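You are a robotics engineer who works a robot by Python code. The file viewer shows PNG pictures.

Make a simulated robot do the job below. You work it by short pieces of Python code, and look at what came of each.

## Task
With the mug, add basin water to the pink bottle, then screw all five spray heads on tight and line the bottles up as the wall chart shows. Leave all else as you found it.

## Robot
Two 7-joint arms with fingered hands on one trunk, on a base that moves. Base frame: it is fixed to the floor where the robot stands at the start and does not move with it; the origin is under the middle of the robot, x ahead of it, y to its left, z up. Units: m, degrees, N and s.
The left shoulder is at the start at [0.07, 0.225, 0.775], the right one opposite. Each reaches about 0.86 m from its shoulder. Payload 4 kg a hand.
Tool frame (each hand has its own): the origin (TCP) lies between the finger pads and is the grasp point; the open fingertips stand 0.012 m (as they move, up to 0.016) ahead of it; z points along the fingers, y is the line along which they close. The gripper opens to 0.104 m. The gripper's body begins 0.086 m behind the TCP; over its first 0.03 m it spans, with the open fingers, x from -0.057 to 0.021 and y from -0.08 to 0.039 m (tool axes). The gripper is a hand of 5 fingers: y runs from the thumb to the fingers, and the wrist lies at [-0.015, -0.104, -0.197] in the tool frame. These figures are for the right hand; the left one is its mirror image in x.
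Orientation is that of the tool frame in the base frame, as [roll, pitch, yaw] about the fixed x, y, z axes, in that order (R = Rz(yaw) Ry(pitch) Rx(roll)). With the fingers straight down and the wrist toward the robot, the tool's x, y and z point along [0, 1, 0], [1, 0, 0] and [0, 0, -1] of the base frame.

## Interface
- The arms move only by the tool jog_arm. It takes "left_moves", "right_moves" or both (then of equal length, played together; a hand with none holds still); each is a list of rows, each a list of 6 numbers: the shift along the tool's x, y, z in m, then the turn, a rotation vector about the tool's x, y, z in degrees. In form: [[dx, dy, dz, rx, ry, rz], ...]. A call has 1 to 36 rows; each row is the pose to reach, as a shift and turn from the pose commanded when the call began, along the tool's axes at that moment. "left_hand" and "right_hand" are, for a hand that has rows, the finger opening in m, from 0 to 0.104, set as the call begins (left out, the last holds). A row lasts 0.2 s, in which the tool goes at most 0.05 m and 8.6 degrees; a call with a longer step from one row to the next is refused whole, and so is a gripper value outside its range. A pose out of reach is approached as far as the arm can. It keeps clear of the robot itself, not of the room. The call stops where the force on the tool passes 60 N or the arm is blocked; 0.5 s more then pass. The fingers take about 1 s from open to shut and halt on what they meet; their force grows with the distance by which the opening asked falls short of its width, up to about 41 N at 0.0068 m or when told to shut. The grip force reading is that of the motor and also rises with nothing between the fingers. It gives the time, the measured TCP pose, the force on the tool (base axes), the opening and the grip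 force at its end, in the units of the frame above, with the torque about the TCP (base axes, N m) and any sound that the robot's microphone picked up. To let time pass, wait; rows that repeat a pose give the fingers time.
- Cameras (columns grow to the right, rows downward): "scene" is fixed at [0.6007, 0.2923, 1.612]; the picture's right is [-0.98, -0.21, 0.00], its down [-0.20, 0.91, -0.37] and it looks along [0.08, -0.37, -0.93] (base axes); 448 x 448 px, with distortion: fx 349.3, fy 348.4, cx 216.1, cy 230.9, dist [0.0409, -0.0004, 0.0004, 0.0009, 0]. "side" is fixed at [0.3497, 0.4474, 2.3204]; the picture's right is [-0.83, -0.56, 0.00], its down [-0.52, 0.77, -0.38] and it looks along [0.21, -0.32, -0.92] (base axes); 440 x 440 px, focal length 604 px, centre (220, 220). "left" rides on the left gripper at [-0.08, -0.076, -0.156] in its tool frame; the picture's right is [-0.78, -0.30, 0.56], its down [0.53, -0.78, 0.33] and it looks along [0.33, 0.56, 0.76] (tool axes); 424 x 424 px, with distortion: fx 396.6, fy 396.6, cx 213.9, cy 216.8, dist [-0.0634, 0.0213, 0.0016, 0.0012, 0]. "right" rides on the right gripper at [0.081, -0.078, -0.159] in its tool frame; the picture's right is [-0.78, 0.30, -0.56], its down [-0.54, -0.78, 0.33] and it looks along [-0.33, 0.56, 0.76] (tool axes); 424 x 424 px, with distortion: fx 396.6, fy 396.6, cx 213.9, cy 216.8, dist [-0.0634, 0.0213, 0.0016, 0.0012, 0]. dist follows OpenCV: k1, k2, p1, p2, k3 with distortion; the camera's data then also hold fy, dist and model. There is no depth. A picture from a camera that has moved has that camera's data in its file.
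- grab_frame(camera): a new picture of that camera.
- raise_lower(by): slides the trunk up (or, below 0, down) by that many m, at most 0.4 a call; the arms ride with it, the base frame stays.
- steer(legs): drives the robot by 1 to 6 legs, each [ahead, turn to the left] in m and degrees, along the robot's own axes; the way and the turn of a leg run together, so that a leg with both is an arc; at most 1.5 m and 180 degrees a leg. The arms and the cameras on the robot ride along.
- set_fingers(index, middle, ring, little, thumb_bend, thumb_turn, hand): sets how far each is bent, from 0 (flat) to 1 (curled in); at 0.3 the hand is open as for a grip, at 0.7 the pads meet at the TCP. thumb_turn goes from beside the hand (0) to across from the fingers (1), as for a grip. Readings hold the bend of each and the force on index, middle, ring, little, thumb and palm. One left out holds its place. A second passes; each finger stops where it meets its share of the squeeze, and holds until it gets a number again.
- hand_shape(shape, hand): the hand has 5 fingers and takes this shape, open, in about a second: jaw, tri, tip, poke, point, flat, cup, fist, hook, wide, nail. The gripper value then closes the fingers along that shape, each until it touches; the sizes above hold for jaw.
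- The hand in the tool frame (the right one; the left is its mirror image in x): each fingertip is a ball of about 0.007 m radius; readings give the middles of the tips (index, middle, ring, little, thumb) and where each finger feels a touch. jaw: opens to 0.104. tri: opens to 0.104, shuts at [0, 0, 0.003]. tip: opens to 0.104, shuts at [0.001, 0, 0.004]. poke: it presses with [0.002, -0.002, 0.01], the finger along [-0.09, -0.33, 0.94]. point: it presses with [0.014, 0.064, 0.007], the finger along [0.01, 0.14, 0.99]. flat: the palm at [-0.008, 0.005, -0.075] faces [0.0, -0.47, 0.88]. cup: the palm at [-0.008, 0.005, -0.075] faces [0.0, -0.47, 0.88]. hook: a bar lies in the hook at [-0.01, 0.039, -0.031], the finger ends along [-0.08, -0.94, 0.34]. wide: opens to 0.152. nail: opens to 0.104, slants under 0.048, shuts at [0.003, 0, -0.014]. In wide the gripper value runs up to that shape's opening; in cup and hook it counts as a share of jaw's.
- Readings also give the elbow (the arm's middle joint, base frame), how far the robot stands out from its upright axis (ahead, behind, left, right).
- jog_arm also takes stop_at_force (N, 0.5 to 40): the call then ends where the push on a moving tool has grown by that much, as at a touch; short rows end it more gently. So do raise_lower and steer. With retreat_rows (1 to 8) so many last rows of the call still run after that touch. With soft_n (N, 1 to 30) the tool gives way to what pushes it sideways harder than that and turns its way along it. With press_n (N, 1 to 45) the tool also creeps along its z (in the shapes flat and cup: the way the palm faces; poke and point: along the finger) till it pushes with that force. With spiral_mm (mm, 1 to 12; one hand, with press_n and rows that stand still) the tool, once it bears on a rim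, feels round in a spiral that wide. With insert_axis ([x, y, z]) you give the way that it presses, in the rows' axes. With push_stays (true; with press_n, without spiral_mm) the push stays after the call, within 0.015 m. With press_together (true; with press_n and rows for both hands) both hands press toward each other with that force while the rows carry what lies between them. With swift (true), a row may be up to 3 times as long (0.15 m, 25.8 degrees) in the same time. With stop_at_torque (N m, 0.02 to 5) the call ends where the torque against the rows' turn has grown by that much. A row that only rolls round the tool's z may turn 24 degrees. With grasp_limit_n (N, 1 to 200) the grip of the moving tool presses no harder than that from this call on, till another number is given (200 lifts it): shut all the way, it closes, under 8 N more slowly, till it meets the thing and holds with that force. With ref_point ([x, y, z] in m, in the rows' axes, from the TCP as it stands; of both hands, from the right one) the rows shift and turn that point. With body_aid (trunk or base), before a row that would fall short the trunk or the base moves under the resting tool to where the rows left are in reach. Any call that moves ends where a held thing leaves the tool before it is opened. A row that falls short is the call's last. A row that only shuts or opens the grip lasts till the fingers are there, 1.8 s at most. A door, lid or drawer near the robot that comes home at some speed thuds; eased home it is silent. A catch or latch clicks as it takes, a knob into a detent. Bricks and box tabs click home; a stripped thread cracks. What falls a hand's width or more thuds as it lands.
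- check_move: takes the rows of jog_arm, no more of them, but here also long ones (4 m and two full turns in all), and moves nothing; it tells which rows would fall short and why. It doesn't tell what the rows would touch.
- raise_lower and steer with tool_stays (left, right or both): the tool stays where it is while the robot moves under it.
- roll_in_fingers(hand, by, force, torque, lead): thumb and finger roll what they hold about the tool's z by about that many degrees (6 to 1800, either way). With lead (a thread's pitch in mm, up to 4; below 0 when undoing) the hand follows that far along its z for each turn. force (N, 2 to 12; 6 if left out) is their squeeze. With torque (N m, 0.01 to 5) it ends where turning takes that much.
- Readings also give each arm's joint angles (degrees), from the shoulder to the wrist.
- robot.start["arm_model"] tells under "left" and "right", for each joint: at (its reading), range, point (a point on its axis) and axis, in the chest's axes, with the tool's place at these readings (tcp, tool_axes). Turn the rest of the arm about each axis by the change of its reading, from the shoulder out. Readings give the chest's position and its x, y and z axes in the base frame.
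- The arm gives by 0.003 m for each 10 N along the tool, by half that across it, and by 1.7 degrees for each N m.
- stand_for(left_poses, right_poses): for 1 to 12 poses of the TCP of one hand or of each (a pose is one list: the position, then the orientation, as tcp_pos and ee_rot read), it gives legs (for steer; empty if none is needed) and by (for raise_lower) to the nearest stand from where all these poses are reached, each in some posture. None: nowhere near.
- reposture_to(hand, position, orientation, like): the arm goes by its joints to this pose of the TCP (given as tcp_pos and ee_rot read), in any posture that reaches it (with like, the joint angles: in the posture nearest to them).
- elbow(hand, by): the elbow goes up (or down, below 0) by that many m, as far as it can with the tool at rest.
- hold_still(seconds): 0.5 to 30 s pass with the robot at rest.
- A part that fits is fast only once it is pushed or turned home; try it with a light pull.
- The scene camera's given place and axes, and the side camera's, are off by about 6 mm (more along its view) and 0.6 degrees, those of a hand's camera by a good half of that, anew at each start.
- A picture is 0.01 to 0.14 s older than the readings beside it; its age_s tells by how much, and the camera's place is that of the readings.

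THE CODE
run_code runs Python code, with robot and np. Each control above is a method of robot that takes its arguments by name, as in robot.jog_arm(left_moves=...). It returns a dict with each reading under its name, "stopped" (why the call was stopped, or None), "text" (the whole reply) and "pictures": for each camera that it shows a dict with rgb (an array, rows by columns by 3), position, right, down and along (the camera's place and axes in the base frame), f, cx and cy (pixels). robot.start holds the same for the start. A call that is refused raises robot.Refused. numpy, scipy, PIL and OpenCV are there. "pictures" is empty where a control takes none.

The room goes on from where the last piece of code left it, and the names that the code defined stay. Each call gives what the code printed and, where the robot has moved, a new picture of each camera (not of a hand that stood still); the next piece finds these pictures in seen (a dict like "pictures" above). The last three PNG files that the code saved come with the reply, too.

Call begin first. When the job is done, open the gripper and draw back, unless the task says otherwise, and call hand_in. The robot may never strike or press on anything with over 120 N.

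Request:
begin()

```text
The code runs in /workdir/runs/start0.
t: 0.0
left_tcp_pos: [0.4241, 0.292, 0.5912]
left_ee_rot: [180.0, -0.1, 90.1]
left_force: [0.0, -0.1, 0.1]
left_moment: [-0.03, -0.01, 0.03]
left_gripper_width: 0.1039
left_finger_force: 0.2
left_shape: jaw
left_bend: [0.3, 0.3, 0.3, 0.3, 0.3, 0.97]
left_finger forces: [0.0, 0.0, 0.0, 0.0, 0.0, 0.0]
left_fingertips: [[-0.0056, 0.0581, 0.004], [0.0109, 0.0589, 0.0033], [0.0275, 0.0606, 0.0003], [0.0431, 0.0565, -0.0188], [-0.0005, -0.0589, 0.0017]]
left_joint angles: [20.9, 38.0, 4.3, 138.7, 42.2, -114.6, 27.8]
left_elbow: [0.1822, 0.4301, 0.5434]
right_tcp_pos: [0.6275, -0.0649, 0.5698]
right_ee_rot: [-180.0, 0.0, 89.9]
right_force: [0.6, -0.2, 0.3]
right_moment: [0.01, -0.03, 0.03]
right_gripper_width: 0.1034
right_finger_force: 0.0
right_shape: jaw
right_bend: [0.3, 0.3, 0.3, 0.3, 0.3, 0.97]
right_finger forces: [0.0, 0.0, 0.0, 0.1, 0.1, 0.0]
right_fingertips: [[0.0058, 0.0584, 0.0034], [-0.0111, 0.0593, 0.0043], [-0.0279, 0.0589, 0.0002], [-0.0431, 0.0568, -0.019], [0.0001, -0.0594, 0.0014]]
right_joint angles: [53.0, 8.2, -36.2, 91.6, 16.1, -99.7, 36.7]
right_elbow: [0.3431, -0.2605, 0.5932]
trunk travel left (down, up): [-0.27, 0.67]
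robot x, y, heading: [0.0015, -0.0005, -0.1]
stands out: [0.703, 0.27, 0.507, 0.33]
chest position: [-0.0003, 0.0003, 0.7754]
chest axes: [[1.0, 0.0, -0.0001], [0.0, 1.0, -0.0001], [0.0001, 0.0001, 1.0]]
at 0 s; pictures: scene, right, left, side
```

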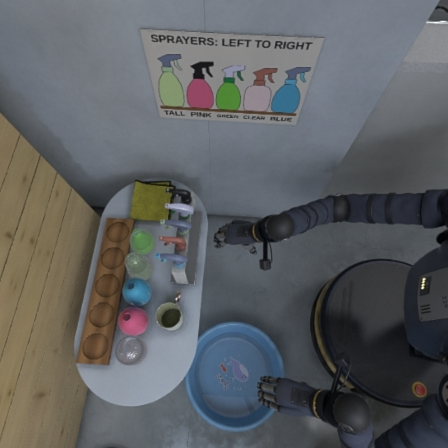

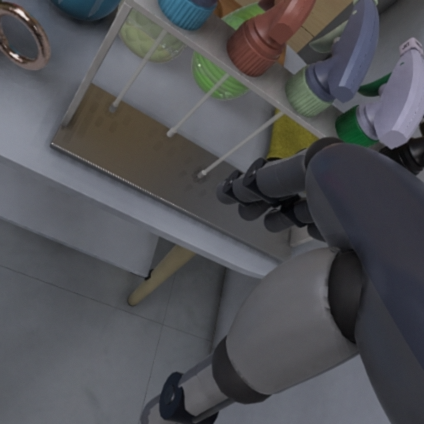

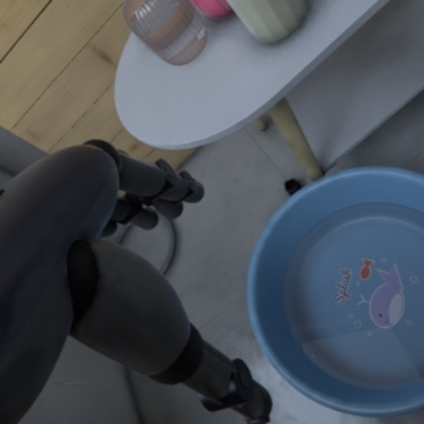

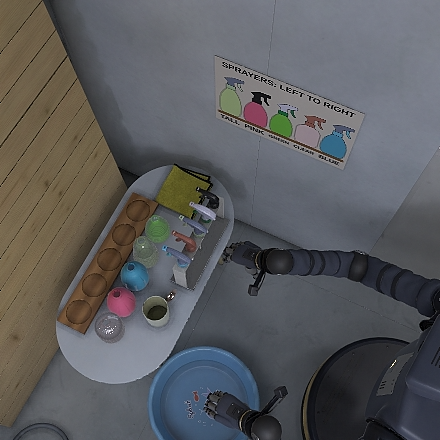

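```python
import numpy as np, cv2, time
from PIL import Image
print(robot.start.keys())
P=robot.start['pictures']
for k,v in P.items(): print(k,{a:(b if a!='rgb' else b.shape) for a,b in v.items()})
def crop(p,box,s,name):
    im=Image.fromarray(np.asarray(p['rgb']).astype(np.uint8)).crop(box)
    im=im.resize((int(im.width*s),int(im.height*s)),Image.LANCZOS); im.save(name)
crop(P['scene'],(130,20,340,135),5,'a.png')
crop(P['scene'],(65,170,295,440),4,'b.png')
crop(P['side'],(50,150,270,400),4,'c.png')
print(robot.start['arm_model'])
```

```text
dict_keys(['stopped', 'text', 't', 'left_tcp_pos', 'left_ee_rot', 'left_force', 'left_moment', 'left_gripper_width', 'left_finger_force', 'left_shape', 'left_bend', 'left_finger forces', 'left_fingertips', 'left_joint angles', 'left_elbow', 'right_tcp_pos', 'right_ee_rot', 'right_force', 'right_moment', 'right_gripper_width', 'right_finger_force', 'right_shape', 'right_bend', 'right_finger forces', 'right_fingertips', 'right_joint angles', 'right_elbow', 'trunk travel left (down, up)', 'robot x, y, heading', 'stands out', 'chest position', 'chest axes', 'pictures', 'arm_model'])
scene {'position': array([0.6007, 0.2923, 1.612 ]), 'right': array([-0.9773, -0.2119,  0.    ]), 'down': array([-0.1965,  0.9061, -0.3747]), 'along': array([ 0.0794, -0.3662, -0.9271]), 'f': 349.3, 'cx': 216.1, 'cy': 230.9, 'fy': 348.4, 'dist': array([ 0.0409, -0.0004,  0.0004,  0.0009,  0.    ]), 'model': 'radial', 'age_s': 0.119, 'rgb': (448, 448, 3)}
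right {'position': array([0.5481, 0.017 , 0.729 ]), 'right': array([ 0.2966, -0.7764,  0.5561]), 'down': array([-0.7769, -0.5349, -0.3323]), 'along': array([ 0.5554, -0.3334, -0.7618]), 'f': 396.6, 'cx': 213.9, 'cy': 216.8, 'fy': 396.6, 'dist': array([-0.0634,  0.0213,  0.0016,  0.0012,  0.    ]), 'model': 'radial', 'age_s': 0.109, 'rgb': (424, 424, 3)}
left {'position': array([0.3477, 0.2114, 0.7475]), 'right': array([-0.2954, -0.7766, -0.5565]), 'down': array([-0.7777,  0.5338, -0.3322]), 'along': array([ 0.5551,  0.3347, -0.7616]), 'f': 396.6, 'cx': 213.9, 'cy': 216.8, 'fy': 396.6, 'dist': array([-0.0634,  0.0213,  0.0016,  0.0012,  0.    ]), 'model': 'radial', 'age_s': 0.12, 'rgb': (424, 424, 3)}
side {'position': array([0.3497, 0.4474, 2.3204]), 'right': array([-0.8285, -0.5601,  0.    ]), 'down': array([-0.5174,  0.7653, -0.383 ]), 'along': array([ 0.2145, -0.3173, -0.9238]), 'f': 604.4, 'cx': 220.0, 'cy': 220.0, 'age_s': 0.121, 'rgb': (440, 440, 3)}
{'left': {'at': [20.91, 38.0, 4.26, 138.73, 42.16, -114.57, 27.8], 'range': [[-66.0, 170.0], [-23.0, 147.0], [-147.0, 147.0], [2.0, 144.0], [-164.0, 164.0], [-115.0, 115.0], [-172.0, 172.0]], 'point': [[0.0699, 0.1549, 0.0001], [0.0699, 0.2249, 0.0001], [0.0977, 0.2859, -0.0728], [0.1811, 0.4293, -0.2348], [0.2374, 0.3962, -0.1576], [0.3201, 0.3068, 0.0145], [0.3532, 0.3068, -0.0294]], 'axis': [[0.0, -1.0, -0.0001], [0.9341, 0.0, 0.3571], [-0.2814, -0.6157, 0.736], [0.2886, -0.7858, -0.547], [-0.3921, 0.4242, -0.8163], [-0.3724, -0.8846, -0.2808], [-0.6019, -0.0001, 0.7986]], 'slides': [False, False, False, False, False, False, False], 'tcp': [0.4246, 0.2918, -0.1827], 'tool_axes': [[0.0, 1.0, 0.0001], [1.0, 0.0, 0.0001], [0.0001, 0.0001, -1.0]]}, 'right': {'at': [52.99, 8.17, -36.24, 91.61, 16.09, -99.67, 36.66], 'range':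 [[-66.0, 170.0], [-23.0, 147.0], [-147.0, 147.0], [2.0, 144.0], [-164.0, 164.0], [-115.0, 115.0], [-172.0, 172.0]], 'point': [[0.0699, -0.1551, 0.0001], [0.0699, -0.2251, 0.0001], [0.1481, -0.2391, -0.0589], [0.3418, -0.2603, -0.1847], [0.4105, -0.2044, -0.1358], [0.5223, -0.0802, -0.0072], [0.5554, -0.0802, -0.0511]], 'axis': [[0.0, -1.0, -0.0001], [-0.6019, 0.0001, -0.7986], [0.7905, -0.1421, -0.5958], [0.2643, -0.7984, 0.5411], [0.5302, 0.5889, 0.61], [0.4772, -0.8019, 0.3595], [0.6018, 0.0001, -0.7986]], 'slides': [False, False, False, False, False, False, False], 'tcp': [0.6267, -0.0652, -0.2044], 'tool_axes': [[-0.0005, 1.0, -0.0002], [1.0, 0.0005, 0.0], [0.0, -0.0002, -1.0]]}}
at 0 s; pictures: a.png, b.png, c.png
```

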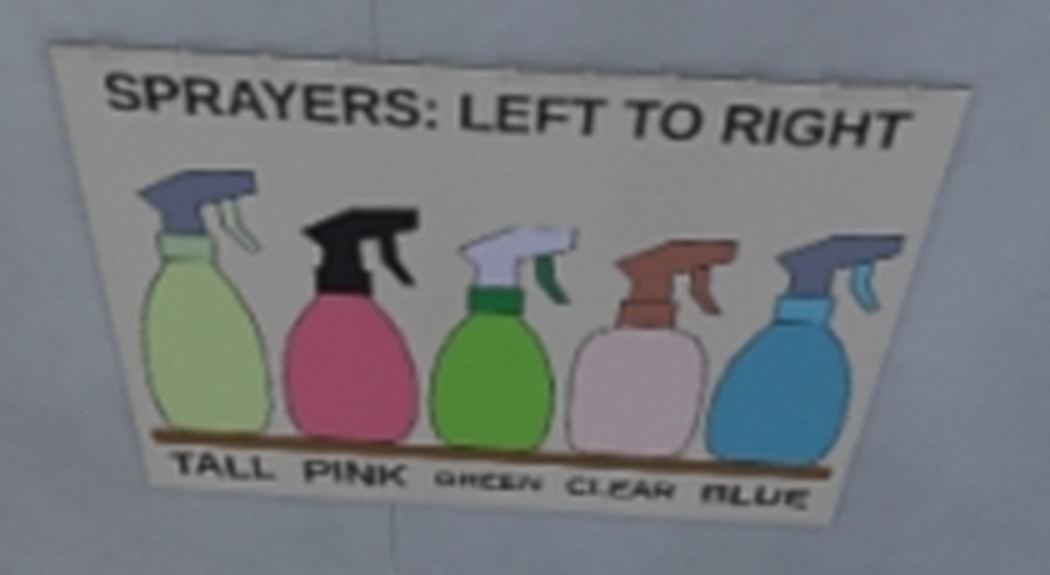

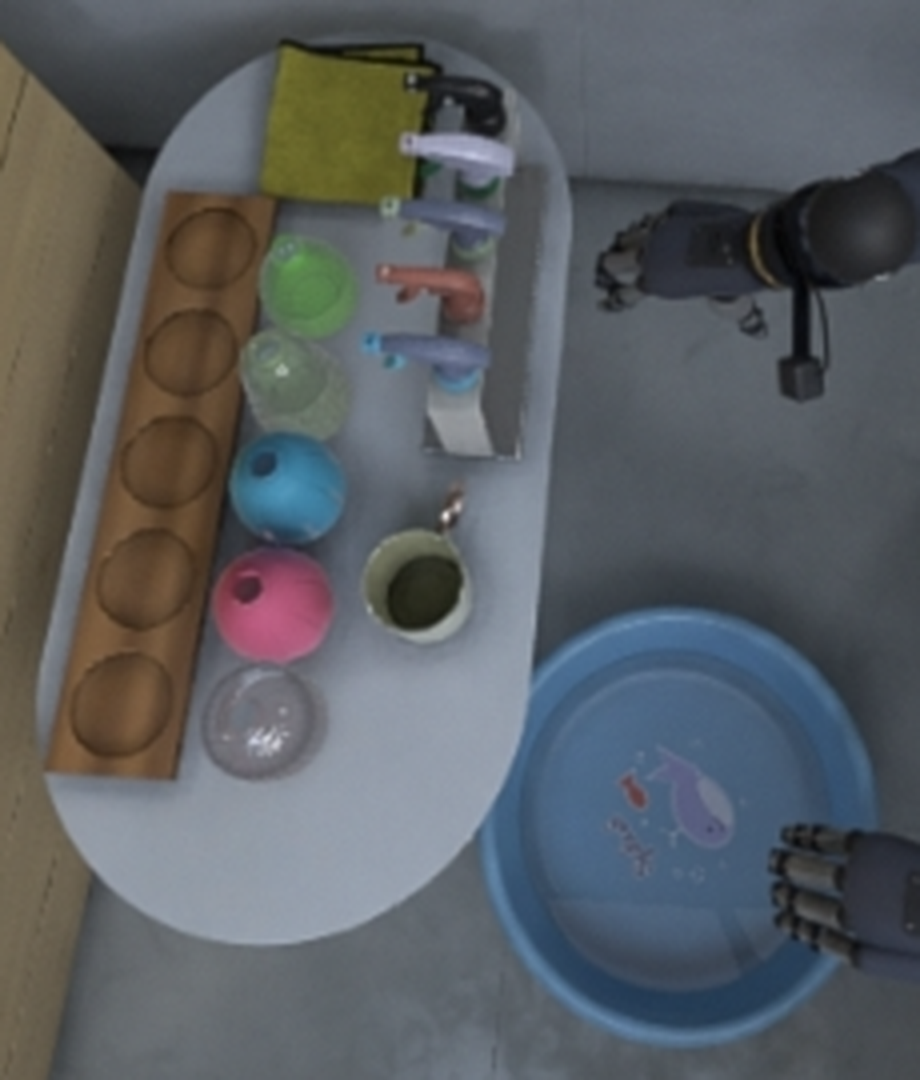

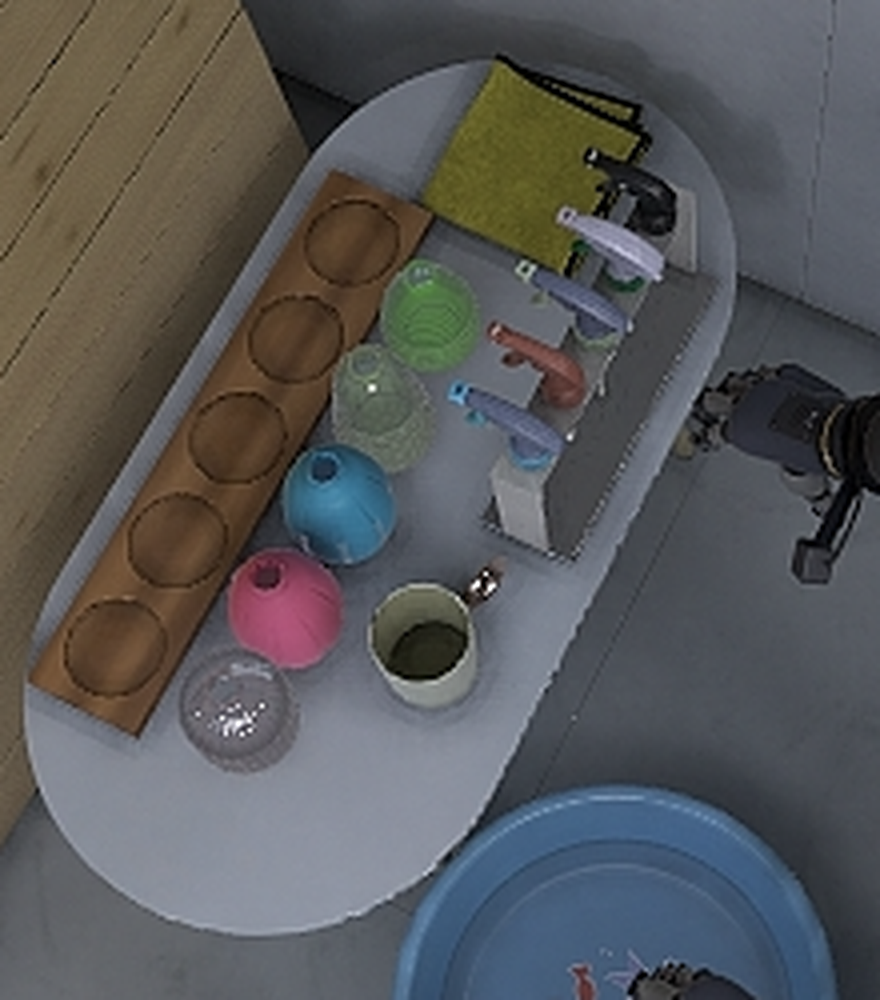

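```python
from scipy.spatial.transform import Rotation as Rot
np.set_printoptions(precision=4,suppress=True,linewidth=160)
def Kd(p):
    K=np.array([[p['f'],0,p['cx']],[0,p.get('fy',p['f']),p['cy']],[0,0,1.]])
    return K,np.array(p.get('dist',np.zeros(5)),float)
def camR(p): 
    M=np.array([p['right'],p['down'],p['along']]).T
    u,s,vt=np.linalg.svd(M); return u@vt
def ray(p,uv):
    K,d=Kd(p); n=cv2.undistortPoints(np.array([[uv]],float),K,d)[0,0]
    v=camR(p)@np.array([n[0],n[1],1.]); return np.array(p['position'],float),v/np.linalg.norm(v)
def proj(p,X):
    X=np.atleast_2d(np.array(X,float)); K,d=Kd(p)
    Xc=(X-np.array(p['position']))@camR(p)
    return cv2.projectPoints(Xc,np.zeros(3),np.zeros(3),K,d)[0][:,0]
def onz(p,uv,z):
    o,v=ray(p,uv); return o+v*(z-o[2])/v[2]
def tri(*obs):
    A=np.zeros((3,3));b=np.zeros(3);rs=[]
    for p,uv in obs:
        o,v=ray(p,uv);M=np.eye(3)-np.outer(v,v);A+=M;b+=M@o;rs.append((o,M))
    X=np.linalg.solve(A,b); return X,[round(float(np.linalg.norm(M@(X-o))),4) for o,M in rs]
sb=lambda u,v:(65+(u+.5)/4-.5,170+(v+.5)/4-.5)
sc=lambda u,v:(50+(u+.5)/4-.5,150+(v+.5)/4-.5)
pts={'tray_c1':((167,193),(333,170)),'tray_c2':((48,770),(30,682)),'tray_c3':((176,777),(137,737)),'tray_c4':((277,198),(433,212)),
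'h1':((121,703),(115,647)),'h2':((146,578),(177,540)),'h3':((168,461),(238,437)),'h4':((190,352),(296,339)),'h5':((210,248),(352,242)),
'pink':((247,587),(266,574)),'blue':((263,462),(324,468)),'tall':((266,350),(367,360)),'green':((286,250),(421,276)),'mug':((414,580),(421,634)),
'nz_blue':((372,343),(459,393)),'nz_cop':((384,273),(497,333)),'nz_tall':((389,208),(526,271)),'nz_white':((408,144),(567,216)),'nz_black':((412,81),(592,156)),
'rack1':((520,457),(570,561)),'fish':((632,792),(582,982))}
for k,(a,b) in pts.items(): print(k,*tri((P['scene'],sb(*a)),(P['side'],sc(*b))))
print('rack1',tri((P['scene'],sb(520,457)),(P['side'],sc(570,561)),(P['right'],(51,146))))
print('fish',tri((P['scene'],sb(632,792)),(P['side'],sc(582,982)),(P['left'],(366,269))))
crop(P['right'],(0,0,424,424),2.4,'a.png');crop(P['left'],(0,0,424,424),2.4,'b.png')
```

```text
tray_c1 [ 0.9727 -0.0249  0.7449] [0.001, 0.001]
tray_c2 [1.0976 0.3633 0.2422] [0.0065, 0.0065]
tray_c3 [1.0058 0.3468 0.1759] [0.0023, 0.0023]
tray_c4 [ 0.9104 -0.0518  0.704 ] [0.0035, 0.0035]
h1 [1.0724 0.2946 0.1892] [0.0051, 0.0051]
h2 [1.1429 0.1656 0.0326] [0.0055, 0.0055]
h3 [ 1.2265  0.0108 -0.1518] [0.0094, 0.0094]
h4 [0.6803 0.2398 1.3976] [0.0001, 0.0001]
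h5 [0.8909 0.0412 0.8481] [0.0022, 0.0022]
pink [0.987  0.1684 0.2166] [0.001, 0.001]
blue [ 1.1255 -0.0175 -0.1756] [0.0059, 0.0059]
tall [0.8204 0.1106 0.8971] [0.0065, 0.0065]
green [0.8484 0.0288 0.8308] [0.0062, 0.0062]
mug [0.8152 0.1443 0.3135] [0.0058, 0.0058]
nz_blue [0.8108 0.0475 0.714 ] [0.0083, 0.0083]
nz_cop [0.8072 0.0063 0.7465] [0.0081, 0.0081]
nz_tall [ 0.8176 -0.0422  0.7448] [0.0068, 0.0068]
nz_white [ 0.8194 -0.0943  0.7397] [0.0064, 0.0064]
nz_black [ 0.8283 -0.1395  0.7479] [0.0053, 0.0053]
rack1 [0.7357 0.0336 0.3899] [0.0089, 0.0089]
fish [ 0.5791  0.2709 -0.1154] [0.0065, 0.0065]
rack1 (array([0.7286, 0.0437, 0.4351]), [0.0095, 0.0087, 0.0008])
fish (array([0.5737, 0.2797, 0.0546]), [0.0129, 0.0119, 0.0043])
at 0 s; pictures: a.png, b.png
```

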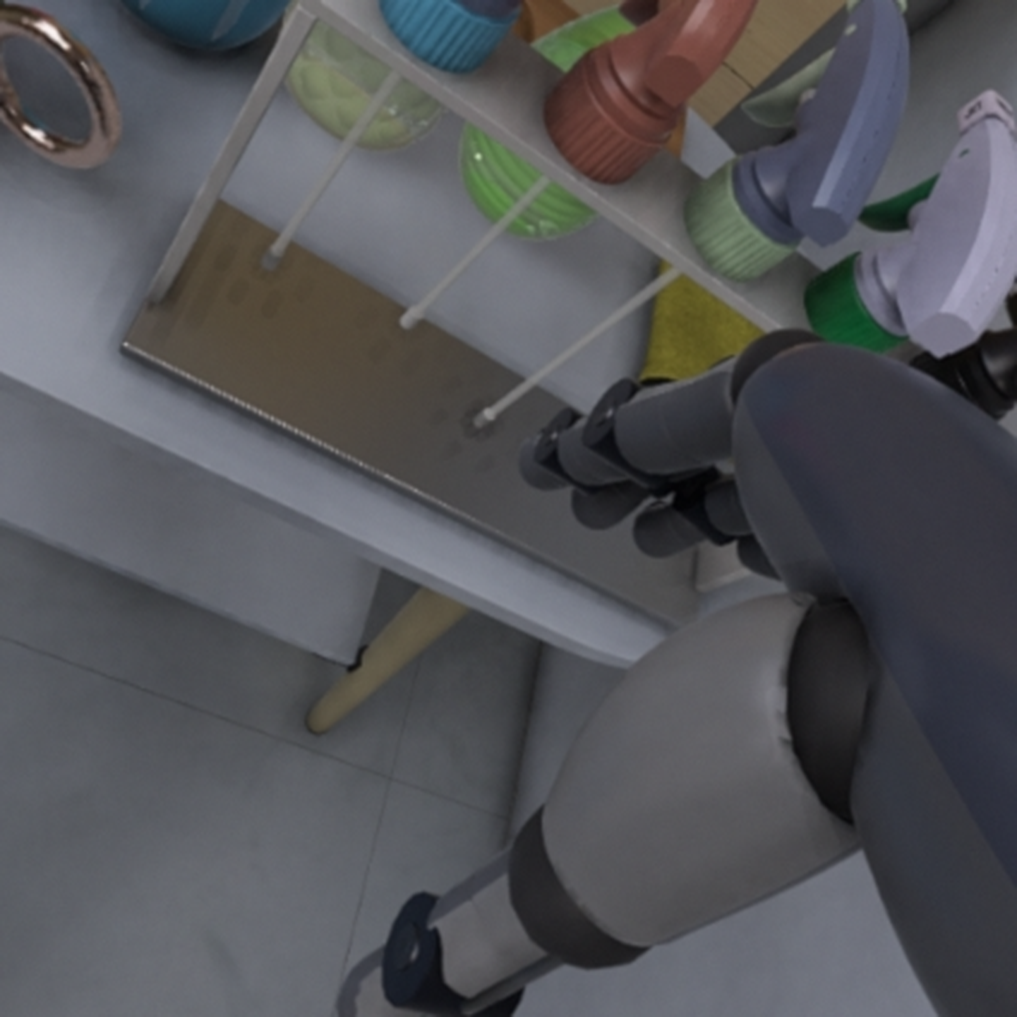

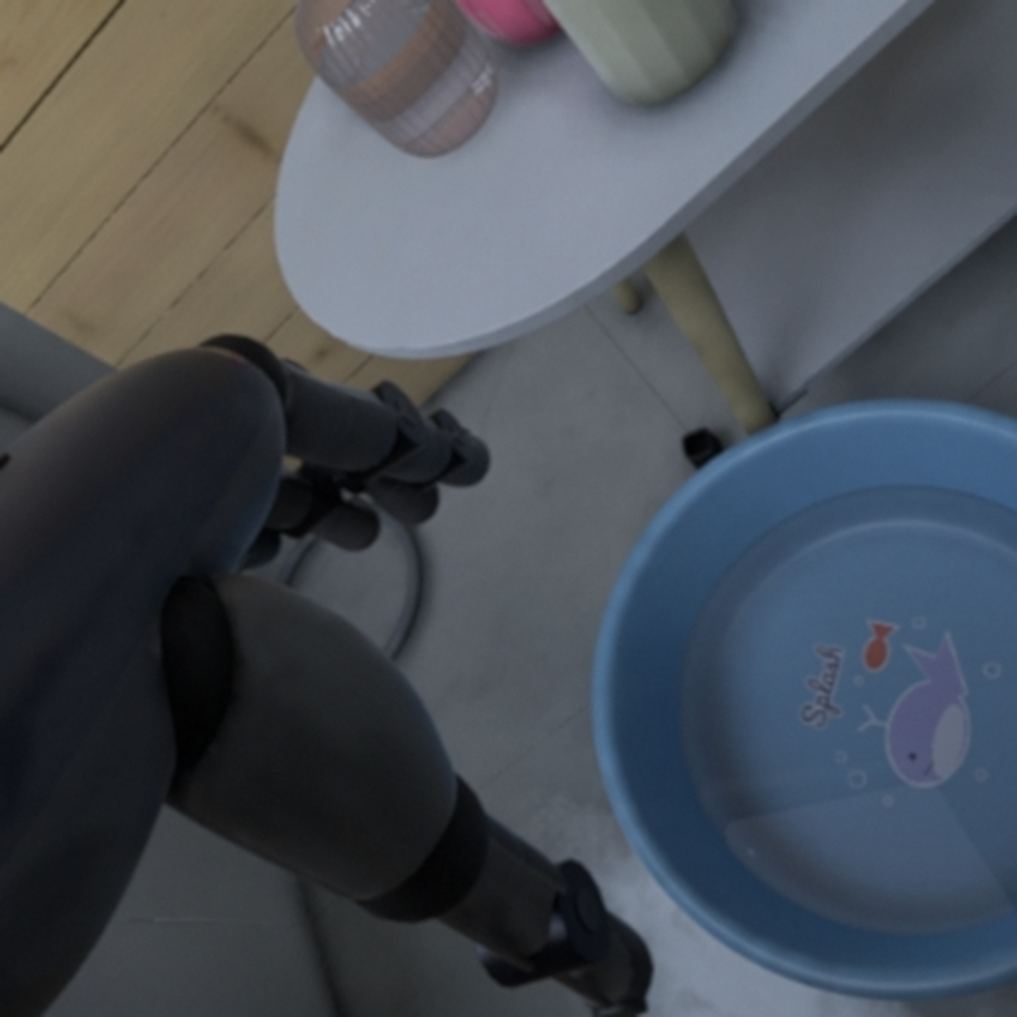

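```python
S={'last':robot.start}
def upd(r):
    S['last']=r
    if r.get('stopped'): print('STOPPED:',r['stopped'])
    return r
def pose(h,r=None):
    r=r or S['last']; return np.array(r[h+'_tcp_pos'],float),Rot.from_euler('xyz',r[h+'_ee_rot'],degrees=True).as_matrix()
def eul(R): return Rot.from_matrix(R).as_euler('xyz',degrees=True)
def rv(v): return Rot.from_rotvec(np.radians(np.array(v,float))).as_matrix()
def Rz(a): return rv([0,0,a])
def Rx(a): return rv([a,0,0])
def Ry(a): return rv([0,a,0])
def rel(p0,R0,p,R): return list(R0.T@(p-p0))+list(np.degrees(Rot.from_matrix(R0.T@R).as_rotvec()))
def interp(p0,R0,p1,R1,n):
    w=Rot.from_matrix(R0.T@R1).as_rotvec()
    return [(p0+(p1-p0)*t,R0@Rot.from_rotvec(w*t).as_matrix()) for t in np.arange(1,n+1)/n]
def nsteps(p0,R0,p1,R1,ds,da):
    return max(1,int(np.ceil(max(np.linalg.norm(p1-p0)/ds,np.degrees(Rot.from_matrix(R0.T@R1).magnitude())/da))))
def st(r=None,hs=('left','right')):
    r=r or S['last']
    for h in hs:
        print(h,'p',np.array(r[h+'_tcp_pos']),'rot',r[h+'_ee_rot'],'F',r[h+'_force'],'M',r[h+'_moment'],'w',r[h+'_gripper_width'],'ff',r[h+'_finger forces'],'q',r[h+'_joint angles'],'elb',r[h+'_elbow'])
    print('t',r['t'],'base',r['robot x, y, heading'],'chest',r['chest position'])
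def go(left=None,right=None,ds=0.03,da=6,hold=0,**kw):
    T={h:t for h,t in (('left',left),('right',right)) if t is not None}
    cur={h:pose(h) for h in T}
    T={h:(np.array(t[0],float) if t[0] is not None else cur[h][0],t[1] if t[1] is not None else cur[h][1]) for h,t in T.items()}
    n=max(nsteps(*cur[h],*T[h],ds,da) for h in T)
    paths={h:interp(*cur[h],*T[h],n)+[T[h]]*hold for h in T}
    return run(paths,**kw)
def run(paths,**kw):
    n=len(next(iter(paths.values())));i=0;base={h:pose(h) for h in paths}
    while i<n:
        a={h+'_moves':[rel(*base[h],*q) for q in paths[h][i:i+36]] for h in paths}
        r=upd(robot.jog_arm(**a,**kw))
        if r['stopped']: break
        i+=36; base={h:paths[h][min(i,n)-1] for h in paths}
    return r
def chk(h,*Ts):
    p0,R0=pose(h); r=robot.check_move(**{h+'_moves':[rel(p0,R0,np.array(p,float),R) for p,R in Ts]}); print(r['text']); return r
def grab(c):
    r=robot.grab_frame(camera=c); return r['pictures'][c]
def save(p,name,s=2.4,box=None):
    h,w=p['rgb'].shape[:2]; crop(p,box or (0,0,w,h),s,name)
CAM={'right':(np.array([0.081,-0.078,-0.159]),np.array([[-0.78,0.30,-0.56],[-0.54,-0.78,0.33],[-0.33,0.56,0.76]]).T)}
for h in ('left','right'):
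    p,R=pose(h,robot.start); CAM[h]=(R.T@(P[h]['position']-p),R.T@camR(P[h]))
print(CAM)
r=upd(robot.raise_lower(by=0.25)); st(); print(r['text'])
V1={c:grab(c) for c in ('left','right','scene','side')}
save(V1['left'],'a.png');save(V1['right'],'b.png')
```

```text
{'right': (array([ 0.0818, -0.0795, -0.1592]), array([[-0.7759, -0.5362, -0.3325],
       [ 0.298 , -0.7759,  0.556 ],
       [-0.5561,  0.3323,  0.7618]])), 'left': (array([-0.0802, -0.0765, -0.1564]), array([[-0.777 ,  0.5346,  0.3323],
       [-0.2967, -0.7767,  0.5556],
       [ 0.5551,  0.3331,  0.7621]]))}
left p [0.4253 0.2927 0.8414] rot [180.0, -0.1, 90.1] F [-0.2, -0.8, 0.2] M [0.01, 0.01, 0.01] w 0.1039 ff [0.1, 0.0, 0.1, 0.0, 0.0, 0.0] q [21.5, 38.1, 4.2, 138.7, 42.5, -115.0, 28.0] elb [0.1855, 0.4285, 0.7883]
right p [ 0.627  -0.0649  0.8194] rot [-180.0, 0.0, 89.9] F [-0.1, 0.8, 0.1] M [-0.01, -0.01, -0.02] w 0.1034 ff [0.0, 0.0, 0.0, 0.0, 0.1, 0.0] q [53.2, 8.1, -36.1, 91.5, 16.1, -99.9, 36.6] elb [0.3452, -0.2614, 0.8381]
t 3.7 base [0.0015, -0.0005, -0.1] chest [0.0008, -0.0007, 1.0214]
t: 3.7
left_tcp_pos: [0.4253, 0.2927, 0.8414]
left_ee_rot: [180.0, -0.1, 90.1]
left_force: [-0.2, -0.8, 0.2]
left_moment: [0.01, 0.01, 0.01]
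left_gripper_width: 0.1039
left_finger_force: 0.0
left_shape: jaw
left_bend: [0.3, 0.3, 0.3, 0.3, 0.3, 0.97]
left_finger forces: [0.1, 0.0, 0.1, 0.0, 0.0, 0.0]
left_fingertips: [[-0.0056, 0.0581, 0.004], [0.0109, 0.0589, 0.0033], [0.0275, 0.0606, 0.0003], [0.0431, 0.0565, -0.0188], [-0.0005, -0.0589, 0.0017]]
left_joint angles: [21.5, 38.1, 4.2, 138.7, 42.5, -115.0, 28.0]
left_elbow: [0.1855, 0.4285, 0.7883]
right_tcp_pos: [0.627, -0.0649, 0.8194]
right_ee_rot: [-180.0, 0.0, 89.9]
right_force: [-0.1, 0.8, 0.1]
right_moment: [-0.01, -0.01, -0.02]
right_gripper_width: 0.1034
right_finger_force: 0.0
right_shape: jaw
right_bend: [0.3, 0.3, 0.3, 0.3, 0.3, 0.97]
right_finger forces: [0.0, 0.0, 0.0, 0.0, 0.1, 0.0]
right_fingertips: [[0.0058, 0.0584, 0.0034], [-0.0111, 0.0593, 0.0043], [-0.0279, 0.0589, 0.0002], [-0.0431, 0.0568, -0.019], [0.0001, -0.0594, 0.0014]]
right_joint angles: [53.2, 8.1, -36.1, 91.5, 16.1, -99.9, 36.6]
right_elbow: [0.3452, -0.2614, 0.8381]
trunk travel left (down, up): [-0.52, 0.42]
robot x, y, heading: [0.0015, -0.0005, -0.1]
stands out: [0.703, 0.27, 0.507, 0.33]
chest position: [0.0008, -0.0007, 1.0214]
chest axes: [[1.0, 0.0, -0.0001], [0.0, 1.0, -0.0001], [0.0001, 0.0001, 1.0]]
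at 4 s; pictures: scene, right, left, side, a.png, b.png
```

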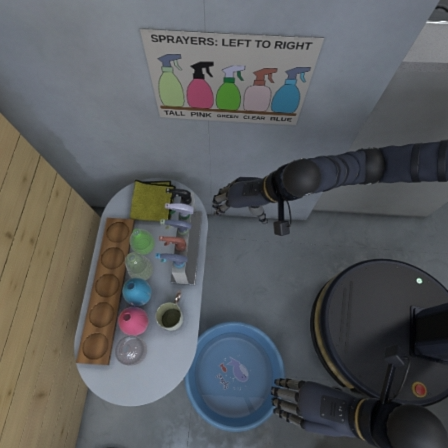

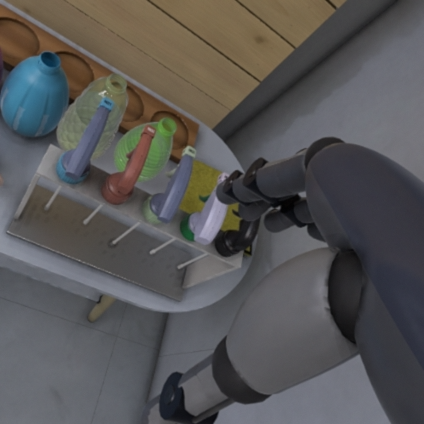

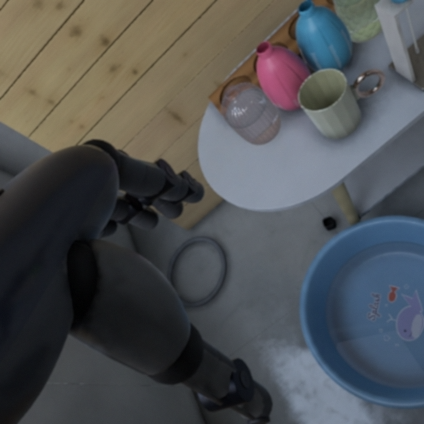

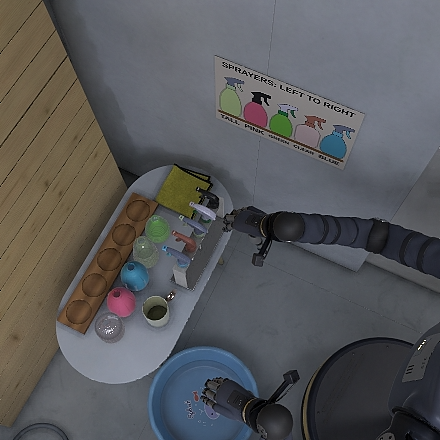

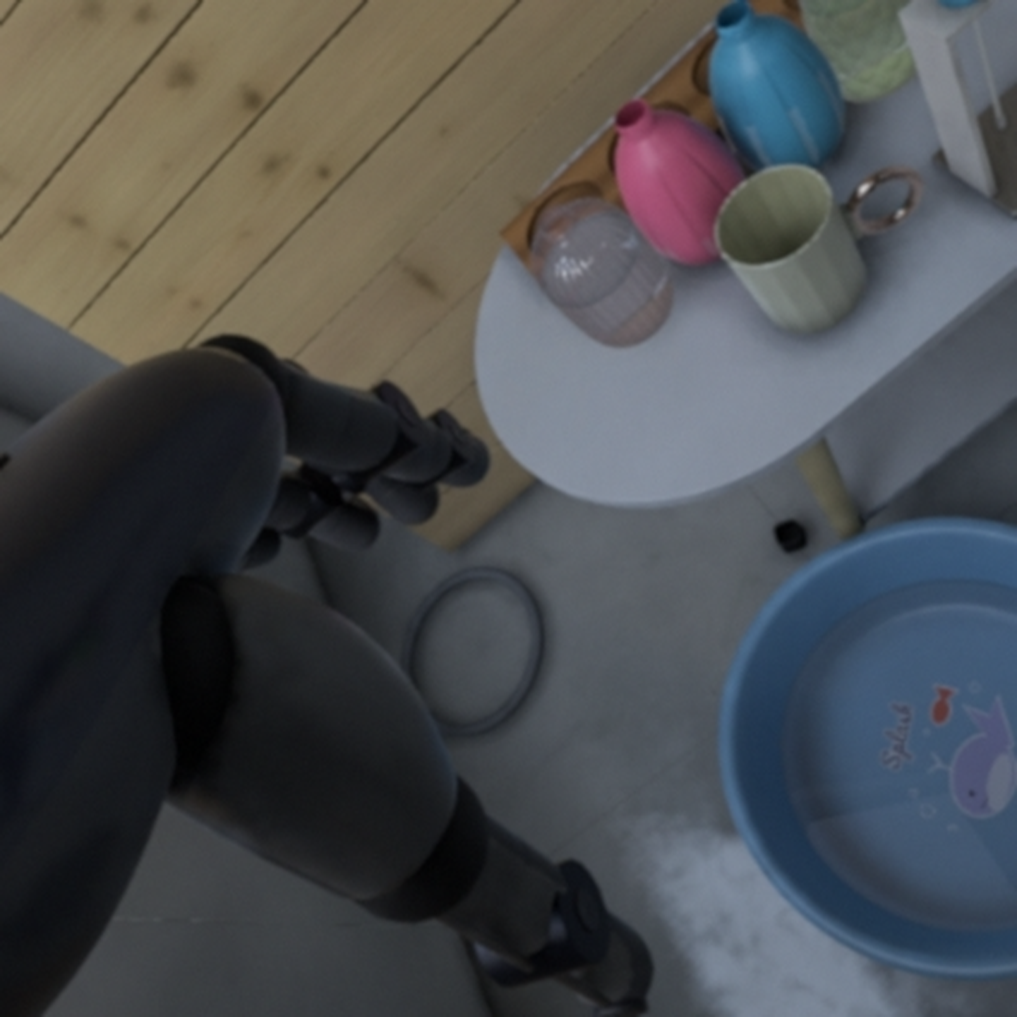

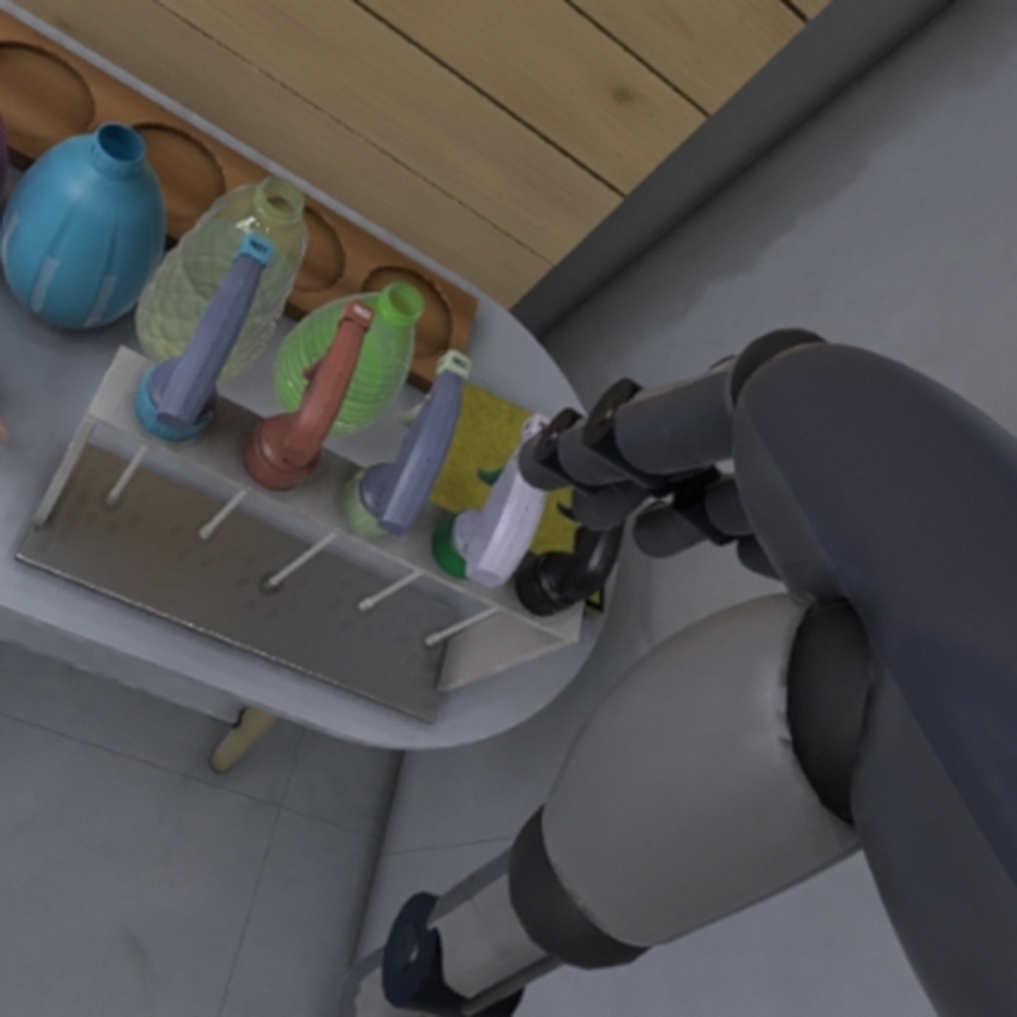

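```python
RD=Rot.from_euler('xyz',[180,0,90],degrees=True).as_matrix()
r=go(left=([0.66,0.33,0.82],Rz(-35)@RD),right=([0.66,-0.02,0.82],Rz(25)@RD)); st()
V2={c:grab(c) for c in ('left','right','scene','side')}
save(V2['left'],'a.png');save(V2['right'],'b.png')
```

```text
STOPPED: stopped in row 3 (left hand): the arm was blocked (forearm on something outside); the commanded pose is now the measured one
left p [0.4547 0.2936 0.8366] rot [-179.5, 0.5, 85.6] F [-0.9, -0.1, 0.0] M [0.05, 0.0, 0.02] w 0.104 ff [0.0, 0.0, 0.0, 0.1, 0.1, 0.0] q [22.8, 42.4, 0.0, 131.9, 46.3, -106.2, 25.7] elb [0.1808, 0.4446, 0.8077]
right p [ 0.6318 -0.0599  0.82  ] rot [-179.8, 0.0, 93.1] F [0.0, -0.8, -0.1] M [0.0, -0.01, 0.01] w 0.1034 ff [0.0, 0.0, 0.1, 0.1, 0.1, 0.0] q [53.8, 8.6, -37.2, 90.1, 18.6, -97.4, 34.9] elb [0.3421, -0.2674, 0.8469]
t 4.5 base [0.0015, -0.0005, -0.1] chest [0.0011, -0.0, 1.0266]
at 5 s; pictures: scene, right, left, side, a.png, b.png
```

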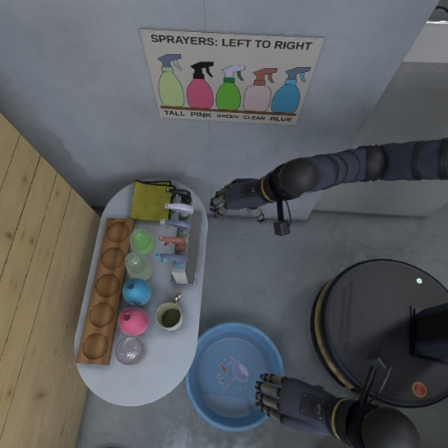

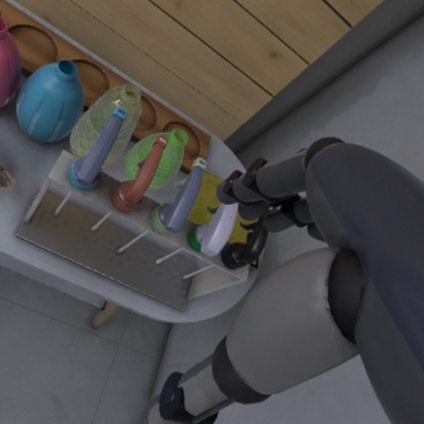

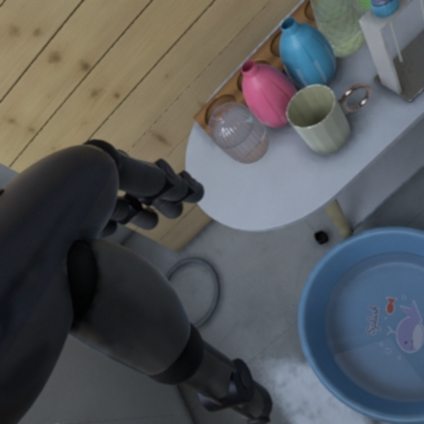

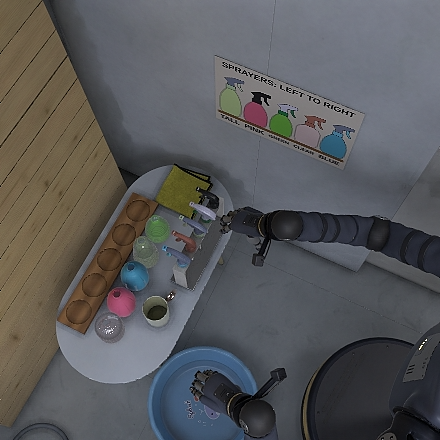

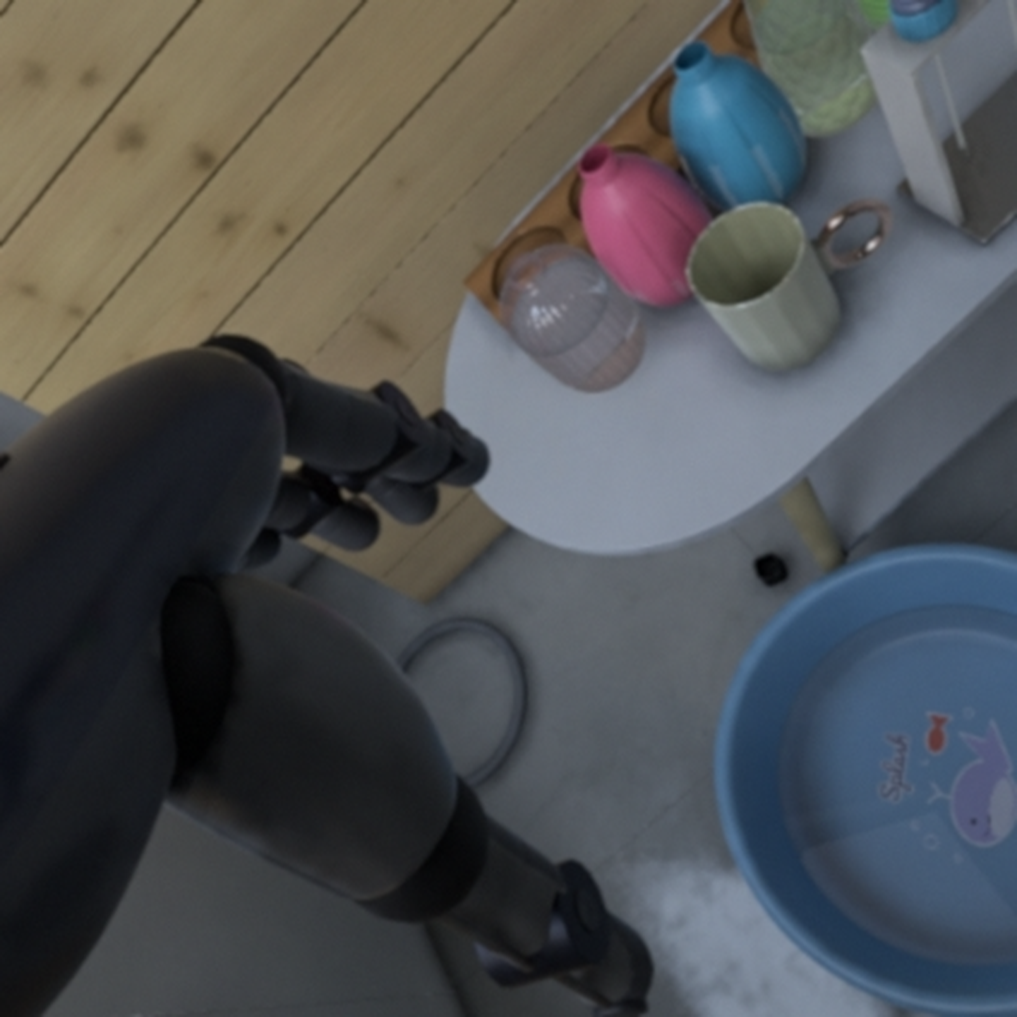

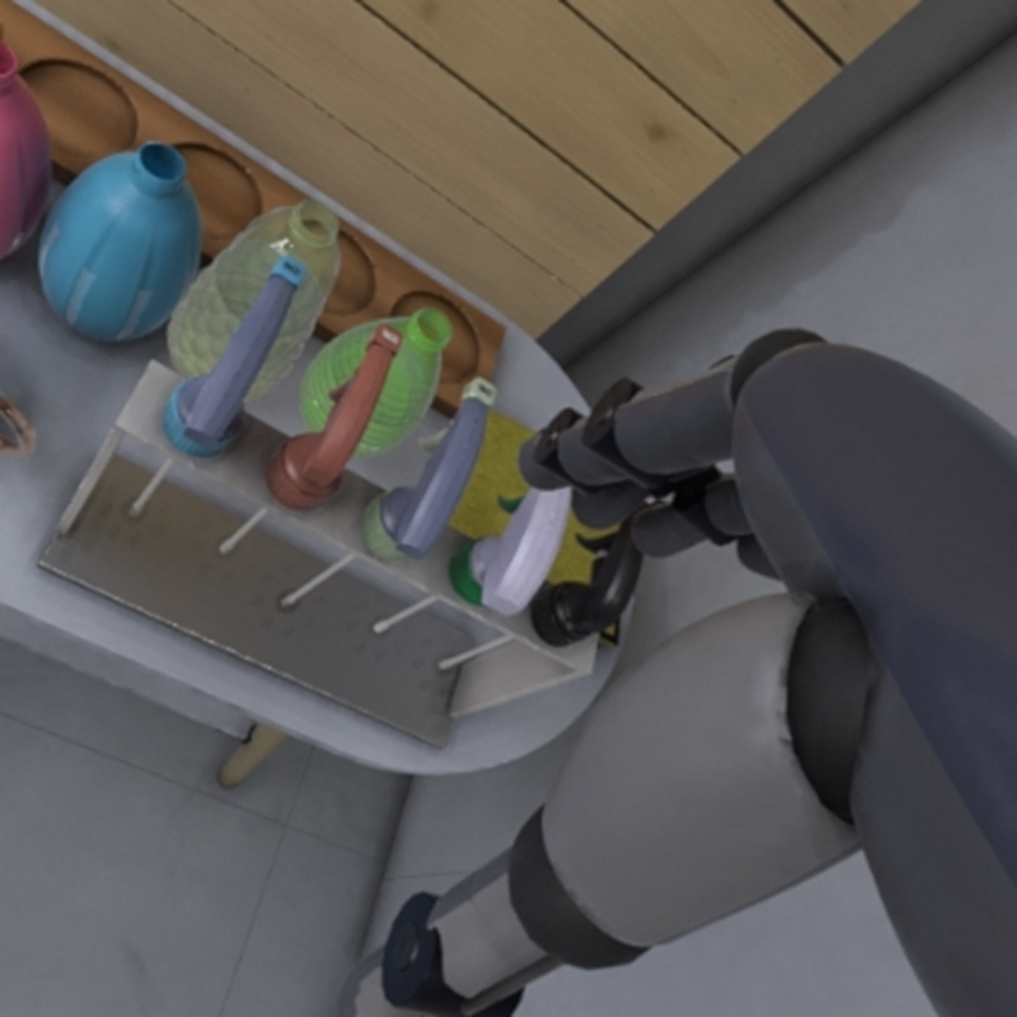

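```python
r=upd(robot.elbow(hand='left',by=-0.04)); st()
z24=lambda u,v:((u+.5)/2.4-.5,(v+.5)/2.4-.5)
for uv in [(427,922),(470,1015),(430,600),(508,528),(287,585),(315,557)]:
    print(uv,onz(V2['left'],z24(*uv),0))
print('right wall floor')
for uv in [(412,778),(385,870),(370,950),(567,365)]: print(uv,onz(V2['right'],z24(*uv),0))
for uv in [(215,218),(310,222),(313,212),(440,215),(100,208),(72,447),(87,390)]: print(uv,onz(V2['scene'],uv,0))
print('basin');
for uv in [(236,322),(284,376),(236,430),(187,376)]: print(uv,onz(V2['scene'],uv,0.12))
print('base')
for uv in [(312,320),(385,258),(380,405)]: print(uv,onz(V2['scene'],uv,0.2))
```

```text
left p [0.4552 0.2936 0.837 ] rot [-179.6, 0.5, 85.6] F [0.0, 0.3, 0.2] M [0.02, 0.02, -0.04] w 0.104 ff [0.1, 0.0, 0.0, 0.0, 0.1, 0.1] q [23.6, 30.5, 5.9, 131.8, 38.1, -114.6, 15.7] elb [0.204, 0.3909, 0.7769]
right p [ 0.6319 -0.0613  0.8189] rot [-179.9, 0.0, 93.1] F [-0.6, -0.4, 0.9] M [-0.02, 0.04, 0.0] w 0.1034 ff [0.0, 0.0, 0.0, 0.0, 0.1, 0.1] q [53.9, 8.6, -37.1, 90.1, 18.7, -97.5, 34.8] elb [0.3469, -0.2623, 0.8466]
t 5.4 base [0.0015, -0.0005, -0.1] chest [0.0012, -0.0003, 1.0262]
(427, 922) [0.7118 0.921  0.    ]
(470, 1015) [0.5921 0.9041 0.    ]
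(430, 600) [1.0947 0.7523 0.    ]
(508, 528) [ 1.11    0.6006 -0.    ]
(287, 585) [ 1.2901  0.9811 -0.    ]
(315, 557) [1.2976 0.9142 0.    ]
right wall floor
(412, 778) [ 0.904  -0.3897 -0.    ]
(385, 870) [ 0.801  -0.4044  0.    ]
(370, 950) [ 0.7226 -0.425   0.    ]
(567, 365) [ 1.5772 -0.347   0.    ]
(215, 218) [ 0.7591 -0.4121  0.    ]
(310, 222) [ 0.2891 -0.4913  0.    ]
(313, 212) [ 0.2807 -0.5498  0.    ]
(440, 215) [-0.3329 -0.6648  0.    ]
(100, 208) [ 1.3435 -0.3424  0.    ]
(72, 447) [1.0968 0.6686 0.    ]
(87, 390) [1.112  0.4678 0.    ]
basin
(236, 322) [0.561  0.0854 0.12  ]
(284, 376) [0.339  0.2466 0.12  ]
(236, 430) [0.488  0.4662 0.12  ]
(187, 376) [0.7099 0.328  0.12  ]
base
(312, 320) [0.2734 0.0247 0.2   ]
(385, 258) [ 0.0052 -0.2954  0.2   ]
(380, 405) [0.008  0.2672 0.2   ]
at 5 s; pictures: scene, side
```

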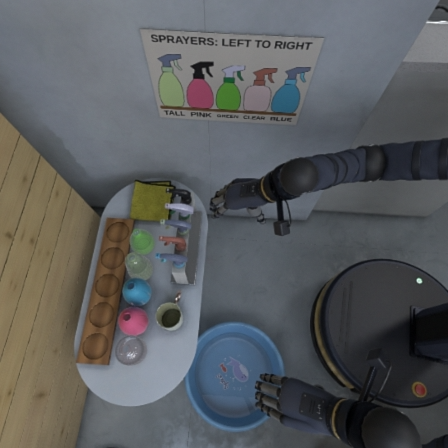

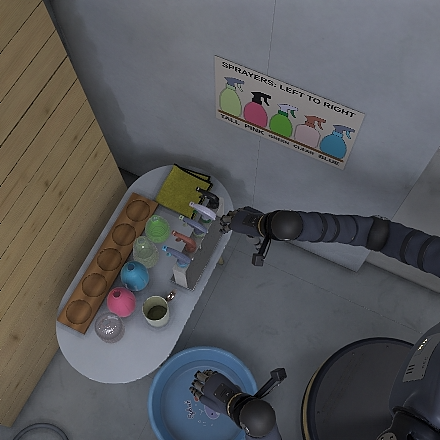

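```python
r=chk('left',([0.50,0.22,0.85],Rz(30)@RD),([0.50,0.22,0.85],Rz(70)@RD)); print(r.keys())
r=chk('left',([0.55,0.22,0.9],Rz(30)@Ry(-30)@RD),([0.55,0.25,0.95],Rz(70)@Ry(-30)@RD))
AM=robot.start['arm_model']
def fk(h,q,full=False):
    m=AM[h];R=np.eye(3);t=np.zeros(3);pts=[];axs=[]
    for i in range(7):
        a=np.array(m['axis'][i]);a/=np.linalg.norm(a);p=np.array(m['point'][i])
        pts.append(R@p+t);axs.append(R@a)
        Ri=Rot.from_rotvec(a*np.radians(q[i]-m['at'][i])).as_matrix()
        t=t+R@(p-Ri@p);R=R@Ri
    P_=R@np.array(m['tcp'])+t;RR=R@np.array(m['tool_axes']).T
    return (P_,RR,np.array(pts),np.array(axs)) if full else (P_,RR)
for h in ('left','right'):
    p,R,pts,_=fk(h,S['last'][h+'_joint angles'],True); c=np.array(S['last']['chest position']); print(p+c,eul(R),pts+c)
```

```text
every row is in reach
left fingertips at the last pose, as now bent (base frame): [[0.525, 0.272, 0.847], [0.509, 0.279, 0.846], [0.493, 0.286, 0.85], [0.478, 0.288, 0.869], [0.479, 0.165, 0.848]]
dict_keys(['stopped', 'text', 'every row is in reach', 'left fingertips at the last pose, as now bent (base frame)', 'pictures'])
every row is in reach
left fingertips at the last pose, as now bent (base frame): [[0.573, 0.296, 0.977], [0.557, 0.303, 0.976], [0.541, 0.308, 0.98], [0.522, 0.302, 0.995], [0.532, 0.203, 0.919]]
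[0.4559 0.2932 0.8374] [-179.6449    0.5639   85.5126] [[0.0711 0.1546 1.0263]
 [0.0711 0.2246 1.0263]
 [0.1052 0.2749 0.9481]
 [0.2028 0.3939 0.7747]
 [0.2628 0.3756 0.854 ]
 [0.3543 0.3182 1.0351]
 [0.387  0.3152 0.991 ]]
[ 0.6322 -0.0601  0.8203] [-179.8029   -0.004    93.178 ] [[ 0.0711 -0.1554  1.0263]
 [ 0.0711 -0.2254  1.0263]
 [ 0.1501 -0.2401  0.9686]
 [ 0.3456 -0.2628  0.8458]
 [ 0.4153 -0.2066  0.8929]
 [ 0.5295 -0.0808  1.0178]
 [ 0.5624 -0.079   0.9738]]
at 5 s; pictures: scene, side
```

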